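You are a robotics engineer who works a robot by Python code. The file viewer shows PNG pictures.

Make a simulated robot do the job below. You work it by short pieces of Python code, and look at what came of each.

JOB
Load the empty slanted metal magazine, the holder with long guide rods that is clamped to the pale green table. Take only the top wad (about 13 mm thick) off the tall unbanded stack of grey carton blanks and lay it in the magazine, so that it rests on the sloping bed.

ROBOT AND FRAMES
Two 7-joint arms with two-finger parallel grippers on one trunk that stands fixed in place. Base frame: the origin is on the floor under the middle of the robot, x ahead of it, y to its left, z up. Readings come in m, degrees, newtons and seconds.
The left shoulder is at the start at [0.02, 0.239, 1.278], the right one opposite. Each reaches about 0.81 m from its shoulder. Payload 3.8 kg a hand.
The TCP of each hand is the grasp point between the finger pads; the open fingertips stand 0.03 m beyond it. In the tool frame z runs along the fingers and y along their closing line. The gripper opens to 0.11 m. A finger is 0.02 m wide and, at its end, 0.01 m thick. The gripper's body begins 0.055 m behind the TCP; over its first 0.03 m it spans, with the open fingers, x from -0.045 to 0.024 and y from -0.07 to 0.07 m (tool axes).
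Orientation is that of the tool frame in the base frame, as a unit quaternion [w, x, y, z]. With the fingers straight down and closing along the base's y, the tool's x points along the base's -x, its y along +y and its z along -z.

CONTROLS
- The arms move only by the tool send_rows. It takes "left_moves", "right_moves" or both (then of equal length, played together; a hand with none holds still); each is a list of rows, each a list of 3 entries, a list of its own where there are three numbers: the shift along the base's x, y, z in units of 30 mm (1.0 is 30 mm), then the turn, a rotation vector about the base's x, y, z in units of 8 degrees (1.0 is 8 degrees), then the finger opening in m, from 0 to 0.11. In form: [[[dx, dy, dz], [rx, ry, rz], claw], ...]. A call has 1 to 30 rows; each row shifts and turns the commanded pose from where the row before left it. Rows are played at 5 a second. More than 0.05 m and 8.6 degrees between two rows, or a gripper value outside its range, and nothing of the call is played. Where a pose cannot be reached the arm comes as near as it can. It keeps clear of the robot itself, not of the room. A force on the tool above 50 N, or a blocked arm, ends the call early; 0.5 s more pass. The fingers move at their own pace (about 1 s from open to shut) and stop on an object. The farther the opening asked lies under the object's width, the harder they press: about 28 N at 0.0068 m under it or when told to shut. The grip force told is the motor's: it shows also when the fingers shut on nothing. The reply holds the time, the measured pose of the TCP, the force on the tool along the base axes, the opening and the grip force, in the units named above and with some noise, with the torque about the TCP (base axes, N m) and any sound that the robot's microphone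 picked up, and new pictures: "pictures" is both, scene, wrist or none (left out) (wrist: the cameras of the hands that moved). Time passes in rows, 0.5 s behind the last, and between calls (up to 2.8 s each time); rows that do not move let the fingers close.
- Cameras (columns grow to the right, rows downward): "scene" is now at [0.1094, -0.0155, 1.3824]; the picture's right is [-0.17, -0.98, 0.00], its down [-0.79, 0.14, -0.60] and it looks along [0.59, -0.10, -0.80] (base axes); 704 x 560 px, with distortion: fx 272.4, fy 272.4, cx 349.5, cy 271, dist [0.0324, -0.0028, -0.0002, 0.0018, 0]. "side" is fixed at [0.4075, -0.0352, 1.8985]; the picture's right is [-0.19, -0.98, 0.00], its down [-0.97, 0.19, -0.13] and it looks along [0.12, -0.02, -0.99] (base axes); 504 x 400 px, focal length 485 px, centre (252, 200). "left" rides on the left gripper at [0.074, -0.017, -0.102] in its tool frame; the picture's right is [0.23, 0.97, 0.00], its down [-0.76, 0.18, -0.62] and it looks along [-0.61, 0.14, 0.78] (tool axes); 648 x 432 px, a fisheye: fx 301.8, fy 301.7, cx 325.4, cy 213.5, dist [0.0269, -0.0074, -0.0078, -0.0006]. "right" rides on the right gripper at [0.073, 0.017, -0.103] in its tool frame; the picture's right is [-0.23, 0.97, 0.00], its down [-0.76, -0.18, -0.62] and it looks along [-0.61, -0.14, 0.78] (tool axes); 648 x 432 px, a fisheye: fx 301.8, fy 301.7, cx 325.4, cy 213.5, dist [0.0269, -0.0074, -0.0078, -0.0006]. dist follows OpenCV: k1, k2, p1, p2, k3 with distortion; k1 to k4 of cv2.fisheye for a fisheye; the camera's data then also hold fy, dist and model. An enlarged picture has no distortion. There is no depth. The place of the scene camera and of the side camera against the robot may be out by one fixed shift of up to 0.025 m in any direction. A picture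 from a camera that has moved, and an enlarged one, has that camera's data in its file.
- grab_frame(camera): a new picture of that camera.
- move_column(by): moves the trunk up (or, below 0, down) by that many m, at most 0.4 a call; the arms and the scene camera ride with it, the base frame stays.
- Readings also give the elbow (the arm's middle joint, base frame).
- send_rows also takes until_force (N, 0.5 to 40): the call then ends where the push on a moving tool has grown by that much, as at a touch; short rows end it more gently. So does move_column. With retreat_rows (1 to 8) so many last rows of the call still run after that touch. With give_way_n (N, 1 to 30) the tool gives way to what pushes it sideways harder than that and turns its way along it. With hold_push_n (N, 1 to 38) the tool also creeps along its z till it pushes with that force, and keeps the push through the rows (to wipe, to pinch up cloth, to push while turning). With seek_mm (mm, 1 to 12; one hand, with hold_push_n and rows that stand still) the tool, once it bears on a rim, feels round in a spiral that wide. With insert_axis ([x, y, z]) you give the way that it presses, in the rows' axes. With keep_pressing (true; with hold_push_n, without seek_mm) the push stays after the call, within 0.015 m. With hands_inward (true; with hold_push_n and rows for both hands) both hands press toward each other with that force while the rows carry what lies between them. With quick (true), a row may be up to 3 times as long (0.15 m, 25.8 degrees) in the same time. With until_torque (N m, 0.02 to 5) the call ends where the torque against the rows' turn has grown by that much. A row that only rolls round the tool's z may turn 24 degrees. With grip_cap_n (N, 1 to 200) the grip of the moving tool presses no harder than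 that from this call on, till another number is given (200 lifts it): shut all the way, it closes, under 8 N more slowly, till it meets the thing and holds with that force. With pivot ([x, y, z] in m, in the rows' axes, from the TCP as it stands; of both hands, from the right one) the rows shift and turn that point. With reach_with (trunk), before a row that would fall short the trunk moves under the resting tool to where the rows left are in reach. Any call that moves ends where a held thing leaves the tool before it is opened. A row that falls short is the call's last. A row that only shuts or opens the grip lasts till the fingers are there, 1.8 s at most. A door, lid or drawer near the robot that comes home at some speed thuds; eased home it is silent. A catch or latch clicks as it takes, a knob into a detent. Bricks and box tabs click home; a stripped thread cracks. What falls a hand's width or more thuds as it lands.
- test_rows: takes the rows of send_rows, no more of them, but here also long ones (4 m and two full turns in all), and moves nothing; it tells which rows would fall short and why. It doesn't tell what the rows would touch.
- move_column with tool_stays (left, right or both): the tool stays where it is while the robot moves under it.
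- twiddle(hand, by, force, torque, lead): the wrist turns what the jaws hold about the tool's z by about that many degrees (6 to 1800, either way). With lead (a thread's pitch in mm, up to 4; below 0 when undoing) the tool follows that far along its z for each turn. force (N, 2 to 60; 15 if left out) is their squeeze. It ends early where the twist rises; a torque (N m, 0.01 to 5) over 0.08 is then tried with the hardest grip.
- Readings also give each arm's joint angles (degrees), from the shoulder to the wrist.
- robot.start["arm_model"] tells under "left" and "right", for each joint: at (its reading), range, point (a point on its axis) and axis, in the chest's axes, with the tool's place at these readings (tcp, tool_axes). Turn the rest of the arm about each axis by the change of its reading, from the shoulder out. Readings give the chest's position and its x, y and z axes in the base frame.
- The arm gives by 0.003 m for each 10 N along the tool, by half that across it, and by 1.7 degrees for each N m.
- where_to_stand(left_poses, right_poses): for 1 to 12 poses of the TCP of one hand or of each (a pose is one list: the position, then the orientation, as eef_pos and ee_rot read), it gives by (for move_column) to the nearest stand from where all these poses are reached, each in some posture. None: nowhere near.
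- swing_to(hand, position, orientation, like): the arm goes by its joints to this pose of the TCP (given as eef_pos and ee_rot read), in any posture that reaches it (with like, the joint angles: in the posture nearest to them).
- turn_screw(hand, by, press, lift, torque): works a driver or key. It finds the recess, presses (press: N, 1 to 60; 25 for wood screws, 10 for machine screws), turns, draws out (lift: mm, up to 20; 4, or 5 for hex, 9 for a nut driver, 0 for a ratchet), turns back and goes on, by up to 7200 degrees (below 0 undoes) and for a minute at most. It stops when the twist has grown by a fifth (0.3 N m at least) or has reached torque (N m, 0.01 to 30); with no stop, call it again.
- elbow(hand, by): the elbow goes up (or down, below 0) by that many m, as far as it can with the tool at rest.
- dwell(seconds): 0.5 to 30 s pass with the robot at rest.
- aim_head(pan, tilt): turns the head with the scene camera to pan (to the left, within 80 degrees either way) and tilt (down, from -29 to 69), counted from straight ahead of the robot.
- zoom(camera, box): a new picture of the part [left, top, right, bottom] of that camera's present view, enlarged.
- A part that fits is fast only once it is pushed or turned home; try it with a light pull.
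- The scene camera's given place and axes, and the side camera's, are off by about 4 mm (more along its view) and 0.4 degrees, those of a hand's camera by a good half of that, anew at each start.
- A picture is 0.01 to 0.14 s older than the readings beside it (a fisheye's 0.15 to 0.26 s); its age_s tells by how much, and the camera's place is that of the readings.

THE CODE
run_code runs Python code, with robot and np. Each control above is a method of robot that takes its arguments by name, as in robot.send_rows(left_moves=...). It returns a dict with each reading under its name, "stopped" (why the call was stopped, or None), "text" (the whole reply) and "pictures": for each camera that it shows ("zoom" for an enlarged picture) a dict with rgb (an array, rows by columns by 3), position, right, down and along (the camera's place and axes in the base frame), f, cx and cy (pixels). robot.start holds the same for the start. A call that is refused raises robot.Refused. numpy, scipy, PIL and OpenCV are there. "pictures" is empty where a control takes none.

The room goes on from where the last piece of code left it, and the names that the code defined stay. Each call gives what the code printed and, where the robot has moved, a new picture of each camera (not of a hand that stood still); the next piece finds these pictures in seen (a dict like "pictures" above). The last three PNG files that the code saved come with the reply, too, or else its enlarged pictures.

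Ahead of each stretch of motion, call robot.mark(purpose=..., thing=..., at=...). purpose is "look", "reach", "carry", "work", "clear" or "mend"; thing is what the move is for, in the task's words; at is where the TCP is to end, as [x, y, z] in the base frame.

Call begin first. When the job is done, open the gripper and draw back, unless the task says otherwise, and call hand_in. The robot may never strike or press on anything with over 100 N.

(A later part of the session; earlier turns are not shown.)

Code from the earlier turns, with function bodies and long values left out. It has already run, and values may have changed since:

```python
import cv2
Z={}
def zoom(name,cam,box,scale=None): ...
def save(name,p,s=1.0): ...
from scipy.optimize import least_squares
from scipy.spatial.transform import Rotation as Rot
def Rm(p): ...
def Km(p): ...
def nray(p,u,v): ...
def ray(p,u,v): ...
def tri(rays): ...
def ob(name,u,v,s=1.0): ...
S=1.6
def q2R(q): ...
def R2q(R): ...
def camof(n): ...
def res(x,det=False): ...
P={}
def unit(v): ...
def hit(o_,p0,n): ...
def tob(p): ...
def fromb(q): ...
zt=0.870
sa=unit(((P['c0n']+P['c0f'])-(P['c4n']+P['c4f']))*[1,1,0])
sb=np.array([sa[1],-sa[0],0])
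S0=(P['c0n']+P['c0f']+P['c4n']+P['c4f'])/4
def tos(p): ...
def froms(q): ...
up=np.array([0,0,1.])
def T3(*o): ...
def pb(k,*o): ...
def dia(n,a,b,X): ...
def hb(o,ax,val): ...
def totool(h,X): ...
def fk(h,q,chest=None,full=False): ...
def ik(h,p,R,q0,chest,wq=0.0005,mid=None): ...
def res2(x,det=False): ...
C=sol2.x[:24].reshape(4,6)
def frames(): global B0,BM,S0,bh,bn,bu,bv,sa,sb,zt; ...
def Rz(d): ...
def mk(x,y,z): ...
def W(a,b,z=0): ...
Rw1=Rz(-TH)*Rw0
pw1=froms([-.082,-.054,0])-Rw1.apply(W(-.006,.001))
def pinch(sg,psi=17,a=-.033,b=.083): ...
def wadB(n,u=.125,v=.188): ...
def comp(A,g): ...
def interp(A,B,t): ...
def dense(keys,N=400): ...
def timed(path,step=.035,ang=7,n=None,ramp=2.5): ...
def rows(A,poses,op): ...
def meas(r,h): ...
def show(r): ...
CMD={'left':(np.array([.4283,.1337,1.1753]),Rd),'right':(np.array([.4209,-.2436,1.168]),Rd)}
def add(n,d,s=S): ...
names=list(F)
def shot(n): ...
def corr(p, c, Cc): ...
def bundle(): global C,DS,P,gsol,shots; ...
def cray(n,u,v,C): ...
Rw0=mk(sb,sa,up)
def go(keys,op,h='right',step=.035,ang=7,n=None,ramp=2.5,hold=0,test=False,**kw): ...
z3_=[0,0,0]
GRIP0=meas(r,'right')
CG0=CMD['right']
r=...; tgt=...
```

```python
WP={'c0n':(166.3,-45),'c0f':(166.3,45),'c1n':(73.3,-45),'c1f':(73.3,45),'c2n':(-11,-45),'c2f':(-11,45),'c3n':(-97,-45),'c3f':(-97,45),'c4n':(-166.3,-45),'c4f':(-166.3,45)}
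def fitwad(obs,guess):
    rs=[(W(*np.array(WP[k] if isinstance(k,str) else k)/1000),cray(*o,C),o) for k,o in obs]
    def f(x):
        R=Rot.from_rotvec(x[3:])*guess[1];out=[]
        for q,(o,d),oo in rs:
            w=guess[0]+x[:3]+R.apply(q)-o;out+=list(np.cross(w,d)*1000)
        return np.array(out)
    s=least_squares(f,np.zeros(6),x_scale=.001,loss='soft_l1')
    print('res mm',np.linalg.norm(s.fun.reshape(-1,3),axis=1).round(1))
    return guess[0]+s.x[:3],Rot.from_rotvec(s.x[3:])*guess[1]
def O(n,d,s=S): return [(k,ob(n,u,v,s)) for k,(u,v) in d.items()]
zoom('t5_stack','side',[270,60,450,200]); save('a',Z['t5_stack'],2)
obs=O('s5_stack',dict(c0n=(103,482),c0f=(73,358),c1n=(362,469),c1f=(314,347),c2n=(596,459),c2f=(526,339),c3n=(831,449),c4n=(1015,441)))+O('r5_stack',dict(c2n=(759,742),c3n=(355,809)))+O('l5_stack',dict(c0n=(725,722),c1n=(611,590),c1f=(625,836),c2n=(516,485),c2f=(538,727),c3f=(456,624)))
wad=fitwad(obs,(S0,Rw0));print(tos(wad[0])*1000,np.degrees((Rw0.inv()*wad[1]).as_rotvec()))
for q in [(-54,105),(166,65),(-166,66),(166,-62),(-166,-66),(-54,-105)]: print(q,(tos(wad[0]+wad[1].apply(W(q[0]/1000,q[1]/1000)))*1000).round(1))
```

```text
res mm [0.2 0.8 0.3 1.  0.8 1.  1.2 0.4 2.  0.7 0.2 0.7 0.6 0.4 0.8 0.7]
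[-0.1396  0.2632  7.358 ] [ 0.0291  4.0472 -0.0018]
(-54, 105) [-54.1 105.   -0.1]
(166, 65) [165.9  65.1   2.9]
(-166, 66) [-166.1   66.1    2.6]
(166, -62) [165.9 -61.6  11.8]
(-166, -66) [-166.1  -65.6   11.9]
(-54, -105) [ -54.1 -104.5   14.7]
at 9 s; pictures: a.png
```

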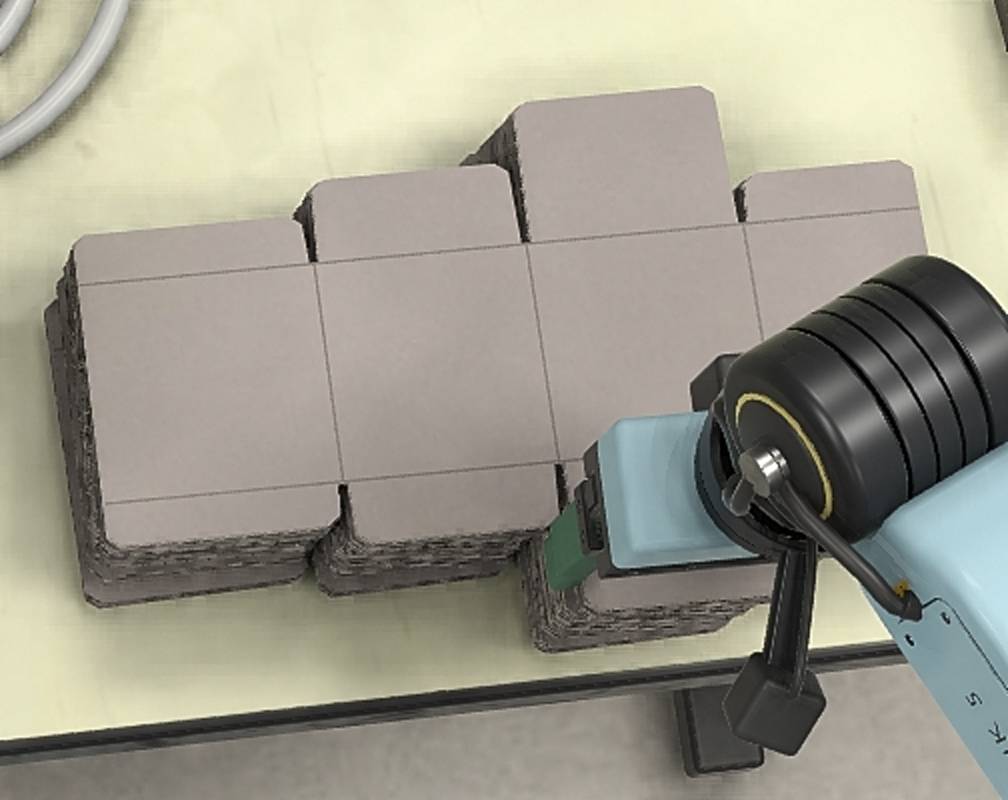

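```python
OUT=np.array([(166,61),(161,65),(81,65),(76,61),(76,45),(70.5,45),(70.5,75),(65.5,79.5),(-3,79.5),(-7.5,75),(-7.5,45),(-14,45),(-14,101),(-19,105),(-88.5,105),(-93.5,101),(-93.5,45),(-99.5,45),(-99.5,62),(-104.5,66),(-161.5,66),(-166,62),
(-166,-62),(-161.5,-66),(-104.5,-66),(-99.5,-62),(-99.5,-45),(-93.5,-45),(-93.5,-101),(-88.5,-105),(-19,-105),(-14,-101),(-14,-45),(-7.5,-45),(-7.5,-66),(-3,-70),(65,-70),(70.5,-66),(70.5,-45),(76,-45),(76,-58),(80.5,-62.5),(160.5,-62.5),(166,-58)])
gs=tos(GRIP0[0])[:2]*1000;print('grip in wad',gs)
def gk(a,b,th,dz): return CG0[0]+sa*(a-gs[0])/1000+sb*(b-gs[1])/1000+[0,0,dz],Rz(-th)*CG0[1]
keys=[gk(-12,-113,25,.015),gk(28,-93,60,.015),gk(33,-70,90,.015),gk(17,-59,117,.012),gk(15,-58,120,.001)]
ps=go(keys,.066,step=.014,ang=6.2,test=True)
def mask(poly):
    m=np.zeros((600,700),np.uint8);cv2.fillPoly(m,[np.round(np.c_[350-poly[:,0],300-poly[:,1]]).astype(np.int32)],1);return m
ms=mask(OUT);yy,xx=np.mgrid[:600,:700];A_=350-xx;B_=300-yy;im=np.dstack([ms*90]*3).astype(np.uint8)
for i,(p_,R_) in enumerate(ps):
    th=-(R_*CG0[1].inv()).as_rotvec()[2];g=tos(p_-CG0[0]+GRIP0[0])[:2]*1000
    av=np.array([np.cos(th),np.sin(th)]);bv_=np.array([-np.sin(th),np.cos(th)])
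    poly=g+np.outer(OUT[:,0]-gs[0],av)+np.outer(OUT[:,1]-gs[1],bv_);ov=(mask(poly)&ms)>0
    bp=((A_-g[0])*bv_[0]+(B_-g[1])*bv_[1])[ov].max()+gs[1]
    print(i,round(np.degrees(th)),g.round(0),round((p_[2]-CG0[0][2])*1000,1),round(bp))
    if i%5==0 or i==len(ps)-1: cv2.polylines(im,[np.round(np.c_[350-poly[:,0],300-poly[:,1]]).astype(np.int32)],True,(255,60,60) if i==len(ps)-1 else (60,200,60),1)
save('a',im)
```

```text
grip in wad [-54.7918 -85.9002]
22 every row is in reach
0 2 [-52. -89.] 15.0 105
1 5 [-44. -95.] 15.0 106
2 11 [ -34. -104.] 15.0 106
3 18 [ -23. -110.] 15.0 105
4 24 [ -14. -113.] 15.0 105
5 30 [  -5. -113.] 15.0 106
6 36 [   4. -111.] 15.0 105
7 42 [  13. -107.] 15.0 106
8 48 [  20. -102.] 15.0 106
9 54 [ 25. -97.] 15.0 106
10 61 [ 28. -93.] 15.0 106
11 67 [ 30. -88.] 15.0 106
12 73 [ 31. -82.] 15.0 106
13 79 [ 32. -77.] 15.0 106
14 85 [ 33. -73.] 15.0 106
15 91 [ 33. -69.] 15.0 106
16 98 [ 31. -67.] 14.9 105
17 104 [ 27. -64.] 14.5 91
18 110 [ 22. -62.] 13.7 80
19 116 [ 18. -59.] 12.3 80
20 119 [ 16. -58.] 5.1 74
21 120 [ 15. -58.] 1.0 73
at 9 s; pictures: scene, side, a.png
```

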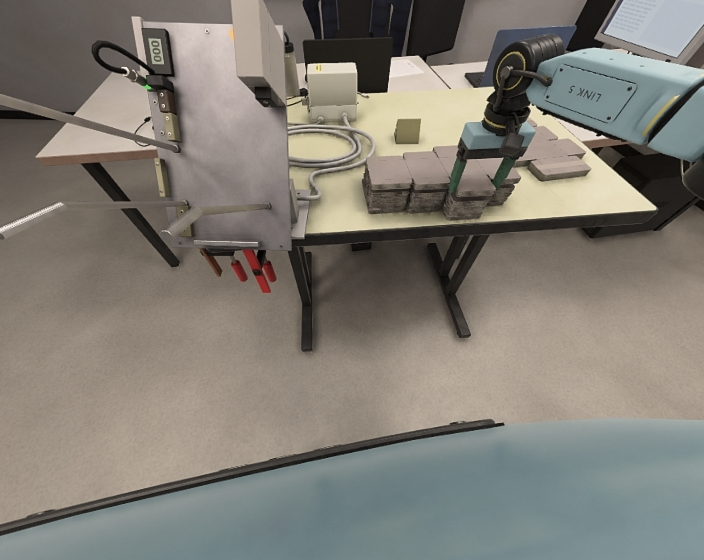

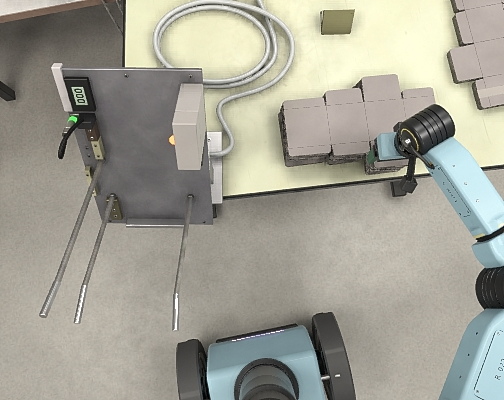

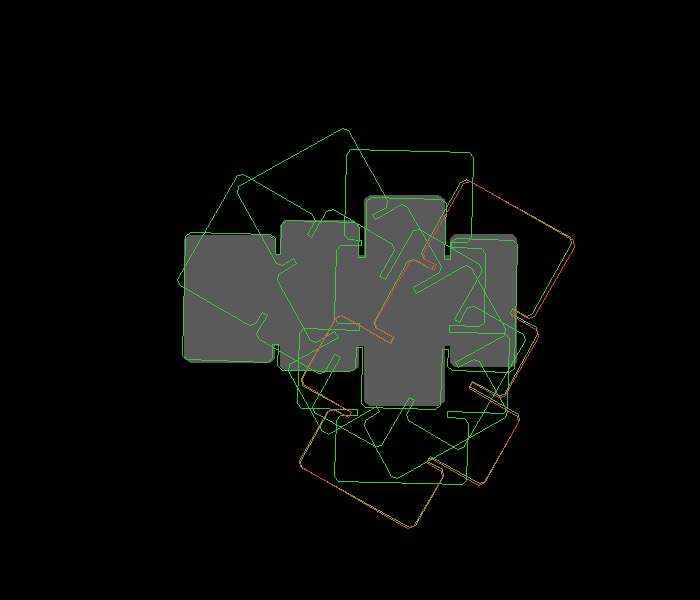

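```python
keys=[gk(-12,-113,25,.015),gk(28,-93,60,.015),gk(33,-70,90,.015),gk(25,-63,107,.008),gk(15,-58,120,.0005)]
robot.mark(purpose='carry',thing='top wad of carton blanks',at=keys[-1][0].tolist())
r=go(keys,.066,step=.014,ang=6.0,hold=2)
zoom('t6_stack','side',[270,50,490,225]); save('a',Z['t6_stack'],2)
zoom('s6_stack','scene',[355,120,555,260]); save('b',Z['s6_stack'],1.6)
zoom('l6_stack','left',[150,15,260,125]); save('c',Z['l6_stack'],1.6)
```

```text
25 rows; stopped: None | pos [ 0.5891 -0.3112  0.8867] err mm [-0.8 -2.2 -0.7] deg [-0.26 -0.    0.41]
time_s: 14.1
right_eef_pos: [0.5891, -0.3112, 0.8867]
right_ee_rot: [0.002, 0.889, 0.458, -0.001]
right_wrist_force: [1.4, 0.9, -0.7]
right_mean force: [1.04, 0.53, -0.77]
right_torque: [-0.28, 0.03, 0.22]
right_opening: 0.0819
right_finger_force: 28.2
right_joint angles: [78.3, 33.1, -78.3, 55.3, -101.2, 88.7, -33.2]
right_elbow: [0.2997, -0.3907, 1.0915]
right joints allow a turn about the tool's z of: [210.0, -140.0]
trunk travel left (down, up): [-0.239, 0.331]
chest position: [-0.0006, -0.0003, 1.1405]
head pan, tilt: [-9.9, 53.1]
at 14 s; pictures: scene, right, side, a.png, b.png, c.png
```

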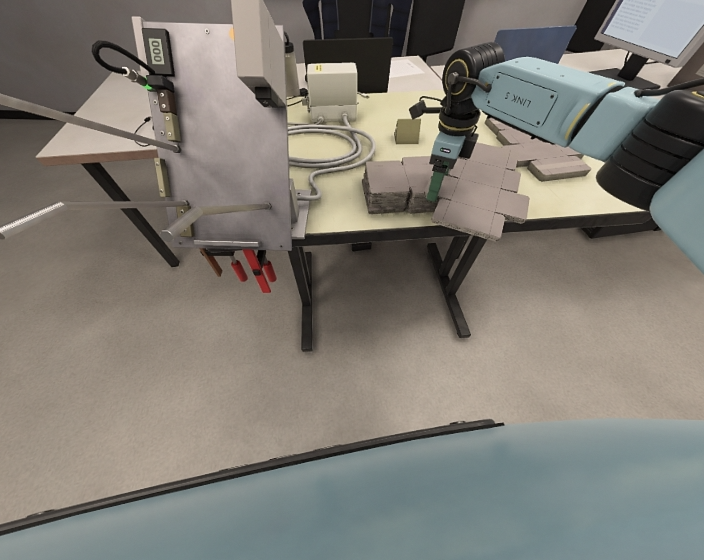

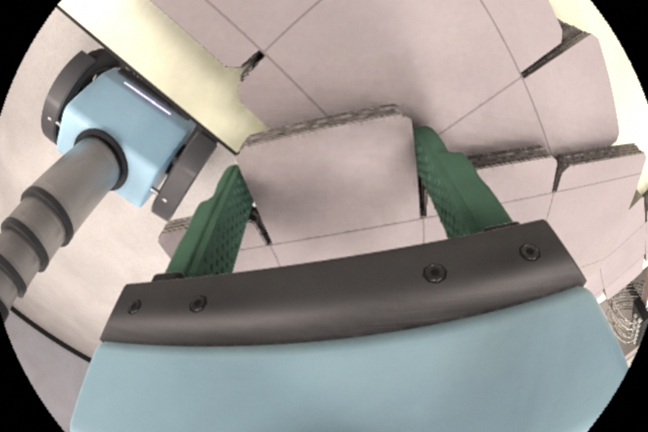

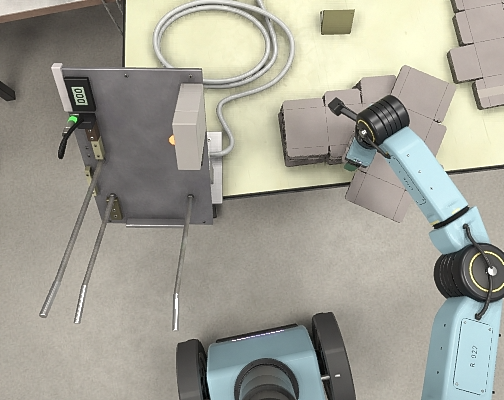

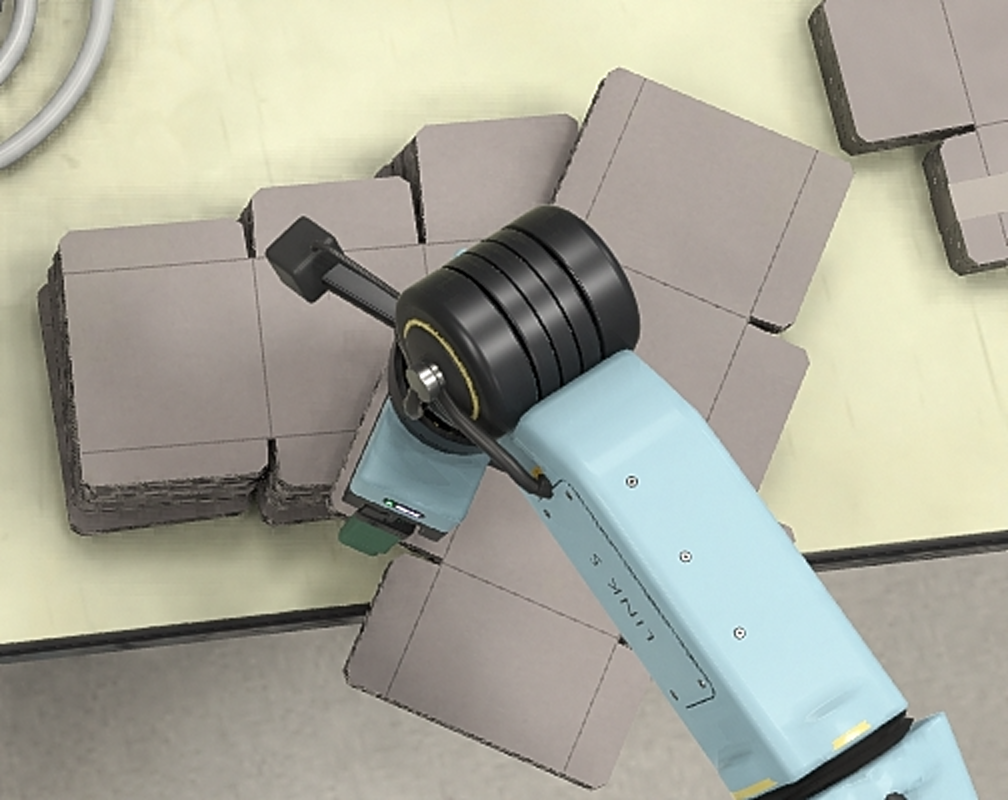

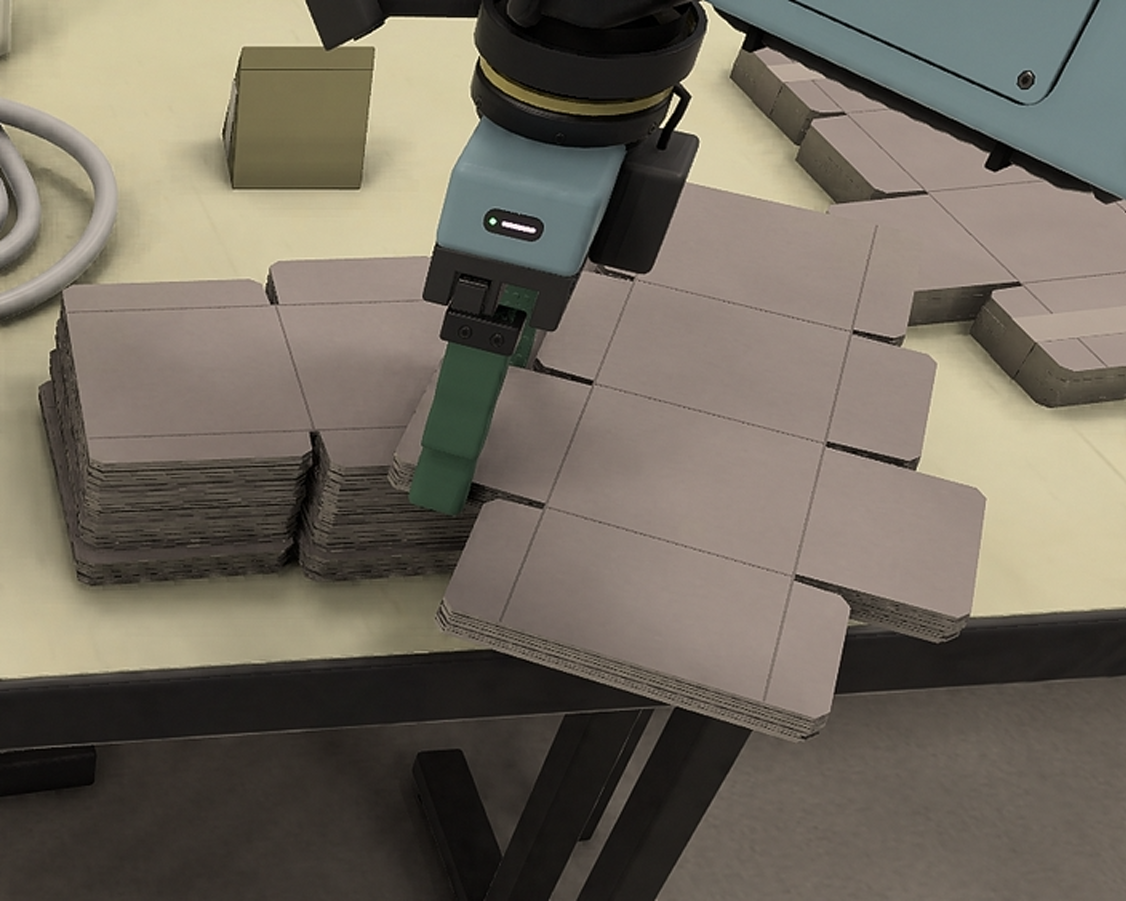

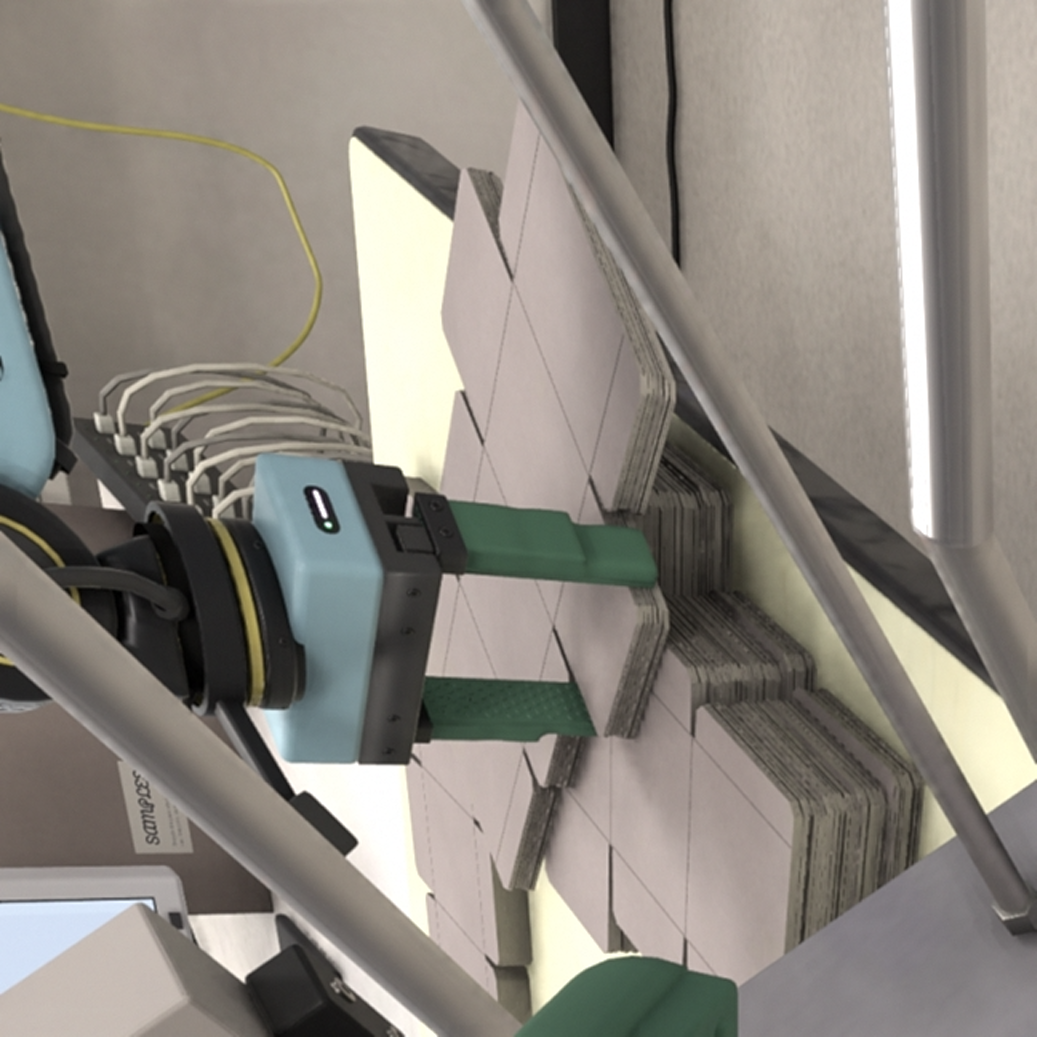

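```python
obs=O('s6_stack',dict(c4n=(501,620),c4f=(765,700),c3n=(545,506),c3f=(795,576),c2n=(594,384),c2f=(827,443),c1n=(635,279),c1f=(853,331),c0f=(877,225)))+O('t6_stack',dict(c0n=(645,77),c0f=(821,149),c1f=(749,318),c4n=(386,700),c4f=(563,774),c3n=(443,563)),2)+O('l6_stack',dict(c3f=(513,279),c2f=(484,444),c3n=(589,475),c2n=(554,627)))
wad1=fitwad(obs,(pw1,Rw1));print(tos(wad1[0])*1000,np.degrees((wad1[1]*Rw0.inv()).as_rotvec()),'CoM',tos(wad1[0]+wad1[1].apply(W(-.006,.001)))*1000)
obs=O('s6_stack',dict(c0n=(88,438),c0f=(66,313),c1n=(315,430),c1f=(276,305)))+O('t6_stack',dict(c0n=(81,454),c0f=(64,273),c1n=(271,436),c1f=(254,257),c2f=(423,244)),2)+O('l6_stack',dict(c1n=(693,735),c2f=(610,846)))[:1]
wad2=fitwad(obs,(S0-[0,0,.013],Rw0));print('second',tos(wad2[0])*1000,np.degrees((wad2[1]*Rw0.inv()).as_rotvec()))
print('table edge',[ (tos(hit(ob('t6_stack',u,v,2),np.array([0,0,zt-.065]),up))*1000).round(0) for u,v in[(810,568),(1000,548),(100,655)]])
yw=(wad1[1]*Rw0.inv()).as_rotvec()[2];wadS=(np.r_[wad1[0][:2],zt],Rot.from_rotvec([0,0,yw])*Rw0)
g2=pinch(-1,psi=12,a=-.030,b=.086);G2p=comp(wadS,g2);print(G2p[0],tos(G2p[0])*1000,G2p[1].as_matrix())
def boxpts(x,y,z,d=.01):
    g=np.stack(np.meshgrid(*[np.linspace(a,b,max(2,int((b-a)/d)+1)) for a,b in(x,y,z)]),-1).reshape(-1,3);return g
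def gpts(op):
    h=op/2;l=[boxpts((-.028,.028),(-.059,.059),(-.115,-.055)),boxpts((-.046,-.024),(-.025,.025),(-.13,-.07)),boxpts((.06,.10),(-.002,.04),(-.13,-.088)),boxpts((-.05,.05),(-.055,.055),(-.24,-.115),.015)]
    for s in(1,-1):
        l+=[boxpts((-.01,.01),sorted((s*h,s*(h+.010))),(0,.03),.005),boxpts((-.011,.011),sorted((s*h,s*(h+.017))),(-.043,0),.005),boxpts((-.012,.012),sorted((s*h,s*(h+.022))),(-.07,-.043))]
    return np.vstack(l)
from scipy.spatial import cKDTree
mw=mask(OUT)>0;WXY=np.c_[B_[mw],A_[mw]][::1]/1000;WXY=WXY[(np.round(WXY*1000)%3==0).all(1)]
def wadpts(pose,zs=(0,-.0065,-.013)): return np.vstack([pose[0]+pose[1].apply(np.c_[WXY,np.full(len(WXY),z)]) for z in zs])
TB=np.array([froms([a,b,z]) for a in np.arange(-.5,.3,.005) for b in np.arange(-.124,.1,.005) for z in(-.065,)]+[froms([a,-.124,z]) for a in np.arange(-.5,.3,.005) for z in(-.075,-.085,-.095)])
trW=cKDTree(wadpts(wadS));trS=cKDTree(wadpts(wad2,np.arange(0,-.053,-.0065)));trT=cKDTree(TB)
def clear(ps,ops,trees):
    for i,((p_,R_),o) in enumerate(zip(ps,np.broadcast_to(ops,len(ps)))):
        g=p_+R_.apply(gpts(o));print(i,p_,[round(t.query(g)[0].min()*1000) for t in trees])
c0=CMD['right'];PRE=(G2p[0]-G2p[1].apply([0,0,.085]),G2p[1])
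def rr_(t): return interp(c0,PRE,t)[1]
keys=[(c0[0]+[-.002,-.002,.035],c0[1]),(np.array([.535,-.385,.965]),rr_(.3)),(np.array([.462,-.485,.925]),rr_(.75)),(PRE[0]+[0,0,.0],PRE[1])]
ps=go(keys,.1,step=.03,ang=7,test=True);ops=np.interp(np.arange(len(ps)),[0,3,len(ps)-4],[.098,.098,.045])
clear(ps,ops,[trW,trS,trT])
```

```text
res mm [ 0.3  0.7  0.3  1.3  1.   2.   1.5  2.4  2.6 13.6 12.4 13.3 11.5 12.6 11.7  1.8  1.7  1.3  0.3]
[-84.4011 -49.0121  -0.9603] [   0.5063    0.2389 -119.1144] CoM [-82.3553 -54.7405  -0.9678]
res mm [3.5 5.  4.8 6.6 6.6 5.  7.6 5.1 6.4 5.8]
second [  3.6987   8.7818 -17.9311] [1.2451 0.4171 0.5829]
table edge [array([-185., -116.,  -65.]), array([-281., -115.,  -65.]), array([ 172., -128.,  -65.])]
[ 0.5146 -0.4637  0.8619] [-144.9384 -117.0654   -6.5   ] [[ 0.6825  0.      0.7309]
 [-0.7309  0.      0.6825]
 [ 0.     -1.      0.    ]]
22 every row is in reach
0 [ 0.5897 -0.3091  0.8961] [4, 16, 63]
1 [ 0.5886 -0.3103  0.9165] [18, 36, 83]
2 [ 0.5803 -0.321   0.9397] [39, 57, 104]
3 [ 0.5708 -0.3343  0.9499] [45, 63, 110]
4 [ 0.5618 -0.347   0.9563] [47, 66, 112]
5 [ 0.553  -0.3596  0.9608] [48, 67, 113]
6 [ 0.5441 -0.3723  0.9638] [49, 67, 113]
7 [ 0.5348 -0.3852  0.965 ] [47, 66, 112]
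8 [ 0.5249 -0.3983  0.9641] [45, 64, 110]
9 [ 0.5145 -0.4112  0.9617] [41, 64, 106]
10 [ 0.5041 -0.4239  0.9581] [37, 67, 102]
11 [ 0.494  -0.4363  0.9535] [32, 70, 97]
12 [ 0.4845 -0.4483  0.9481] [27, 75, 93]
13 [ 0.4759 -0.4598  0.9419] [22, 80, 90]
14 [ 0.4687 -0.4709  0.9352] [18, 87, 88]
15 [ 0.4633 -0.4815  0.9277] [16, 93, 84]
16 [ 0.4599 -0.4913  0.919 ] [18, 94, 79]
17 [ 0.4569 -0.5001  0.9072] [21, 94, 70]
18 [ 0.4546 -0.508   0.8932] [25, 94, 60]
19 [ 0.4531 -0.5152  0.8779] [29, 95, 47]
20 [ 0.4525 -0.5198  0.8667] [34, 96, 38]
21 [ 0.4525 -0.5217  0.8619] [36, 96, 34]
at 14 s; pictures: scene, side
```

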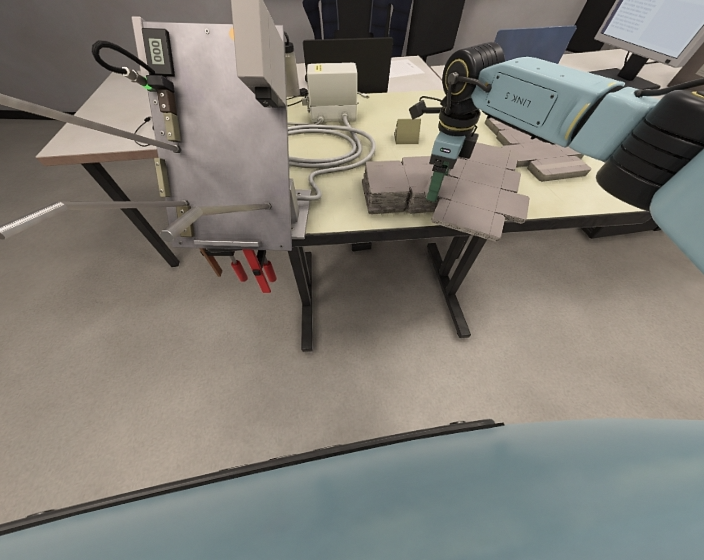

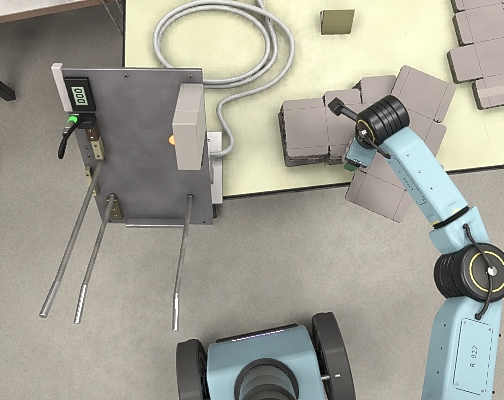

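```python
for n in ['side0','t_stack','t2_rods','t5_stack','t6_stack','scene0','s3_stack','s6_stack']: print(n,Z[n]['position'],Z[n]['right'],Z[n]['along'],Z[n]['f'],Z[n]['cx'],Z[n]['cy'],Z[n]['rgb'].shape)
for k,o in O('t6_stack',dict(c0n=(81,454),c0f=(64,273),c1n=(271,436),c1f=(254,257),c2f=(423,244)),2): print(k,tos(hit(o,S0-[0,0,.013],up))*1000)
for k,o in O('s6_stack',dict(c0n=(88,438),c0f=(66,313),c1n=(315,430),c1f=(276,305))): print(k,tos(hit(o,S0-[0,0,.013],up))*1000)
for k,o in O('t_stack',dict(c0n=(70,262),c0f=(60,162)),1): print(k,tos(hit(o,S0,up))*1000)
```

```text
side0 [ 0.4075 -0.0352  1.8985] [-0.1946 -0.9809  0.    ] [ 0.1239 -0.0246 -0.992 ] 485.3 252.0 200.0 (400, 504, 3)
t_stack [ 0.4075 -0.0352  1.8985] [-0.1946 -0.9809  0.    ] [ 0.1239 -0.0246 -0.992 ] 1223.0 -20.2 389.0 (400, 504, 3)
t2_rods [ 0.4075 -0.0352  1.8985] [-0.1946 -0.9809  0.    ] [ 0.1239 -0.0246 -0.992 ] 970.6 486.0 120.0 (400, 504, 3)
t5_stack [ 0.4075 -0.0352  1.8985] [-0.1946 -0.9809  0.    ] [ 0.1239 -0.0246 -0.992 ] 1358.9 -50.4 396.0 (400, 504, 3)
t6_stack [ 0.4075 -0.0352  1.8985] [-0.1946 -0.9809  0.    ] [ 0.1239 -0.0246 -0.992 ] 1109.3 -40.6 342.9 (400, 504, 3)
scene0 [ 0.1094 -0.0155  1.3824] [-0.1724 -0.985   0.    ] [ 0.5917 -0.1036 -0.7995] 272.4 349.5 271.0 (560, 704, 3)
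s3_stack [ 0.1092 -0.0155  1.2449] [-0.172  -0.9851  0.    ] [ 0.5918 -0.1033 -0.7994] 979.8 -37.0 622.4 (563, 704, 3)
s6_stack [ 0.1096 -0.0154  1.2448] [-0.172  -0.9851  0.0001] [ 0.5916 -0.1034 -0.7996] 978.6 -19.1 569.3 (563, 704, 3)
c0n [176.1299 -37.3916 -13.    ]
c0f [175.5752  52.2449 -13.    ]
c1n [ 84.6637 -36.793  -13.    ]
c1f [ 83.2722  51.9234 -13.    ]
c2f [  1.1447  51.0253 -13.    ]
c0n [166.5015 -40.7914 -13.    ]
c0f [165.7927  48.8432 -13.    ]
c1n [ 73.3011 -42.3473 -13.    ]
c1f [ 72.2016  48.1553 -13.    ]
c0n [166.6937 -45.0143  -0.    ]
c0f [166.0515  45.074   -0.    ]
at 14 s; pictures: none, as the robot has not moved
```

```python
def camof(n):
    if n.startswith('side') or n.startswith('t'): return 1
    if n.startswith('s'): return 0
    return 2 if n.startswith('l') else 3
def shot(n):
    c=camof(n)
    if c==1: return (1,0)
    return (c,int(n[1]) if n[1].isdigit() else 0)
bundle();frames();Rw0=mk(sb,sa,up)
for k in names:
    if k[0]=='c' and k[1].isdigit(): print(k,(tos(P[k])*1000).round(1))
    elif k[:3] in('rod','scr','led','cor'): print(k,(tob(P[k])*1000).round(1))
obs=O('s6_stack',dict(c4n=(501,620),c4f=(765,700),c3n=(545,506),c3f=(795,576),c2n=(594,384),c2f=(827,443),c1n=(635,279),c1f=(853,331),c0f=(877,225)))+O('t6_stack',dict(c0n=(645,77),c0f=(821,149),c1f=(749,318),c4n=(386,700),c4f=(563,774),c3n=(443,563)),2)+O('l6_stack',dict(c3f=(513,279),c2f=(484,444),c3n=(589,475),c2n=(554,627)))
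wad1=fitwad(obs,(pw1,Rw1));print(tos(wad1[0])*1000,np.degrees((wad1[1]*Rw0.inv()).as_rotvec()),'CoM',tos(wad1[0]+wad1[1].apply(W(-.006,.001)))*1000)
obs=O('s6_stack',dict(c0n=(88,438),c0f=(66,313),c1n=(315,430),c1f=(276,305)))+O('t6_stack',dict(c0n=(81,454),c0f=(64,273),c1n=(271,436),c1f=(254,257),c2f=(423,244)),2)+O('l6_stack',dict(c1n=(693,735)))
wad2=fitwad(obs,(S0-[0,0,.013],Rw0));print('second',tos(wad2[0])*1000,np.degrees((wad2[1]*Rw0.inv()).as_rotvec()))
print('table edge',[ (tos(hit(ob('t6_stack',u,v,2),np.array([0,0,zt-.065]),up))*1000).round(0) for u,v in[(810,568),(1000,548),(100,655)]])
```

```text
[[ -8.4424  -7.1406   2.7242]
 [-12.5103  -6.4126   9.3051]
 [  8.0138  -3.4786  -1.6006]
 [  3.5794  -1.5973  -1.3587]]
[[ 0.12   -0.052  -0.0104]
 [ 0.2951  0.0638 -0.0894]
 [ 0.1538 -0.0102  0.1715]
 [-0.274   0.0994  0.0589]]
[ 23.616   45.8421  25.5084 -66.4476   9.7269   0.6824  27.5026]
48.75993361786251
765
[(0, 0), (0, 3), (1, 0), (2, 0), (2, 2), (2, 3), (3, 0), (3, 2), (3, 3)]
[[ 0.   0.   0.1]
 [ 0.  -0.  -0.2]
 [-0.1  0.   0.1]
 [-0.1  0.6  0.2]
 [-0.  -0.5 -0.1]
 [ 0.   0.2 -0.2]
 [ 0.1 -0.3  0.1]
 [-0.5 -0.1 -0.2]
 [ 0.5  0.2  0.2]]
[12.2082 51.2739] [ 0.6452 -0.3311  0.867 ]
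c1n [ 73.2 -45.6   0.4]
c1f [73.2 44.6  0.4]
c2n [-10.6 -45.5   0.8]
c2f [-11.4  45.7  -0.4]
c3n [-96.8 -45.   -0.1]
c3f [-97.5  45.9  -0.8]
c0n [166.1 -45.   -0.4]
c0f [166.4  45.   -0.3]
c4n [-166.1  -45.1    0.2]
c4f [-166.4   45.1    0. ]
rodR0 [43.  89.5  5.7]
rodL0 [208.1  89.9   5.9]
rodU0 [210.  188.7   7.6]
scrR [19.6  9.9  3.2]
scrL [229.9   9.7   3. ]
scrT [130.  374.1   5.6]
rodR1 [ 42.6  87.8 250.1]
rodL1 [207.9  88.  235.4]
rodR2 [ 38.2  67.5 310.8]
rodL2 [211.3  61.2 295.9]
rodU1 [209.9 187.1 300.5]
rodU2 [212.9 184.3 360. ]
corR [0. 0. 0.]
corL [250.    0.1   0.1]
corTR [  0.1 385.8  -1. ]
ledgeR [61.3 17.5 21.6]
ledgeL [188.1  18.3  24. ]
res mm [0.6 0.2 0.6 0.3 0.1 0.6 0.3 0.5 0.4 0.8 1.2 0.6 2.3 0.8 0.5 0.4 0.6 0.2 1.2]
[-84.8473 -50.681   -0.1287] [   0.268     0.1637 -119.3996] CoM [-82.7731 -56.3992  -0.1299]
res mm [0.3 0.5 0.3 0.2 0.6 0.2 0.5 0.8 0.3 0.5]
second [ -0.7385   2.8951 -13.9128] [ 0.1438 -0.2696 -0.6049]
table edge [array([-199., -123.,  -65.]), array([-295., -122.,  -65.]), array([ 163., -133.,  -65.])]
at 14 s; pictures: none, as the robot has not moved
```

```python
yw=(wad1[1]*Rw0.inv()).as_rotvec()[2];wadS=(np.r_[wad1[0][:2],zt],Rot.from_rotvec([0,0,yw])*Rw0)
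G2p=comp(wadS,g2);print(G2p[0],tos(G2p[0])*1000)
TB=np.array([froms([a,b,-.065]) for a in np.arange(-.5,.3,.005) for b in np.arange(-.127,.1,.005)]+[froms([a,-.127,z]) for a in np.arange(-.5,.3,.005) for z in(-.075,-.085,-.095)])
trW=cKDTree(wadpts(wadS));trS=cKDTree(wadpts(wad2,np.arange(0,-.053,-.0065)));trT=cKDTree(TB)
c0=CMD['right'];PRE=(G2p[0]-G2p[1].apply([0,0,.075]),G2p[1])
keys=[(c0[0]+[-.002,-.002,.035],c0[1]),(np.array([.533,-.387,.968]),rr_(.3)),(np.array([.455,-.492,.93]),rr_(.75)),(PRE[0]+[-.004,-.004,.012],rr_(.97)),PRE]
ps=go(keys,.1,step=.03,ang=7.2,test=True);ops=np.interp(np.arange(len(ps)),[0,3,len(ps)-6],[.102,.102,.045])
clear(ps,ops,[trW,trS,trT]);clear([G2p],.045,[trW,trS,trT])
q=np.array(r['right_joint angles'])
for B in ps[::3]+[ps[-1]]:
    q,e1,e2=ik('right',*B,q,1.1405,wq=.002);print(q.round(0),round(e1,1),fk('right',q,1.1405,True)[2][3].round(2))
```

```text
[ 0.5119 -0.4632  0.8605] [-145.045  -119.0348   -6.5   ]
22 every row is in reach
0 [ 0.5897 -0.3091  0.8959] [5, 13, 64]
1 [ 0.5886 -0.3102  0.9158] [19, 33, 84]
2 [ 0.5807 -0.3203  0.9398] [41, 55, 106]
3 [ 0.5708 -0.334   0.9511] [47, 62, 112]
4 [ 0.5615 -0.3471  0.9582] [51, 65, 116]
5 [ 0.5523 -0.3601  0.9632] [52, 67, 117]
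6 [ 0.5429 -0.3732  0.9666] [53, 67, 118]
7 [ 0.5333 -0.3866  0.968 ] [52, 66, 117]
8 [ 0.5225 -0.4005  0.9672] [49, 65, 114]
9 [ 0.5108 -0.4145  0.9651] [46, 65, 111]
10 [ 0.4987 -0.4285  0.9617] [42, 68, 107]
11 [ 0.487  -0.4421  0.9575] [38, 73, 104]
12 [ 0.4763 -0.4551  0.9523] [34, 79, 101]
13 [ 0.4671 -0.4673  0.9465] [30, 86, 99]
14 [ 0.4599 -0.4786  0.94  ] [29, 91, 97]
15 [ 0.4556 -0.4887  0.9328] [29, 92, 94]
16 [ 0.4544 -0.4976  0.9241] [28, 91, 89]
17 [ 0.4537 -0.506   0.9119] [28, 88, 77]
18 [ 0.4532 -0.513   0.8971] [29, 86, 64]
19 [ 0.4529 -0.5175  0.8805] [30, 85, 49]
20 [ 0.454  -0.517   0.8673] [29, 84, 37]
21 [ 0.4568 -0.5141  0.8605] [28, 80, 30]
0 [ 0.5119 -0.4632  0.8605] [16, 24, 7]
[  79.   33.  -78.   56. -101.   90.  -32.] 0.0 [ 0.3  -0.39  1.09]
[ 81.  41. -73.  61. -93.  94. -28.] 0.0 [ 0.28 -0.43  1.11]
[ 77.  52. -66.  65. -80.  91. -23.] 0.0 [ 0.24 -0.47  1.1 ]
[ 68.  62. -60.  67. -64.  85. -20.] 0.0 [ 0.19 -0.51  1.09]
[ 55.  72. -56.  68. -44.  77. -22.] 0.0 [ 0.13 -0.54  1.08]
[ 42.  77. -55.  66. -20.  71. -28.] 0.0 [ 0.1  -0.55  1.08]
[ 29.  74. -52.  60.   0.  69. -33.] 0.0 [ 0.09 -0.54  1.05]
[ 22.  69. -49.  57.  12.  67. -35.] 0.0 [ 0.09 -0.53  1.02]
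[ 22.  69. -49.  57.  12.  67. -35.] 0.0 [ 0.09 -0.53  1.02]
at 14 s; pictures: scene, side
```

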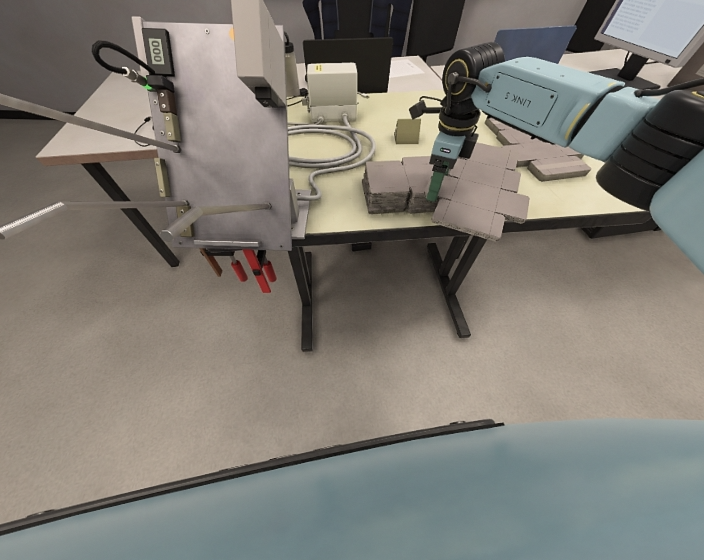

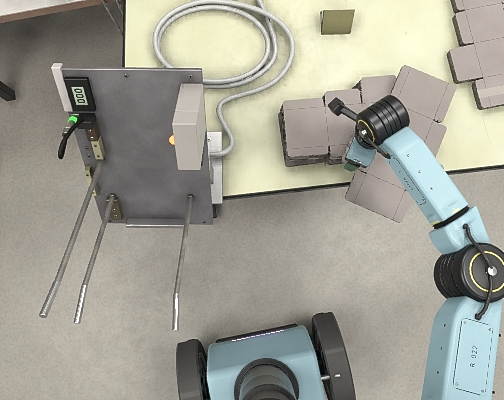

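```python
robot.mark(purpose='reach',thing='top wad of carton blanks',at=G2p[0].tolist())
rr=[[z3_,z3_,.102]]+rows(CMD['right'],ps,ops)
r=robot.send_rows(right_moves=rr);CMD['right']=ps[-1]
def rep(r,h='right'):
    m=meas(r,h);print('stopped:',r['stopped'],'| err mm',((m[0]-CMD[h][0])*1000).round(1),'deg',np.degrees((m[1]*CMD[h][1].inv()).as_rotvec()).round(2))
    print('\n'.join(l for l in r['text'].split('\n') if not l.startswith('left' if h=='right' else 'right') and not l.startswith('chest axes')))
rep(r)
zoom('t7_stack','side',[270,50,490,225]); save('a',Z['t7_stack'],2)
zoom('s7_stack','scene',[400,130,600,290]); save('b',Z['s7_stack'],1.6)
zoom('r7_stack','right',[170,20,490,280]); save('c',Z['r7_stack'],1.6)
```

```text
stopped: None | err mm [-0.4  0.4 -0.7] deg [ 0.1   0.22 -0.35]
time_s: 19.6
right_eef_pos: [0.4564, -0.5137, 0.8598]
right_ee_rot: [-0.647, 0.647, -0.287, 0.284]
right_wrist_force: [0.7, -0.5, -0.6]
right_torque: [-0.02, -0.01, -0.02]
right_opening: 0.0452
right_finger_force: 0.0
right_joint angles: [19.0, 67.6, -43.6, 56.5, 8.3, 66.3, -33.3]
right_elbow: [0.0859, -0.5316, 1.0156]
right joints allow a turn about the tool's z of: [210.0, -160.0]
trunk travel left (down, up): [-0.239, 0.331]
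chest position: [-0.0009, -0.0004, 1.1405]
head pan, tilt: [-9.9, 53.1]
at 20 s; pictures: scene, right, side, a.png, b.png, c.png
```

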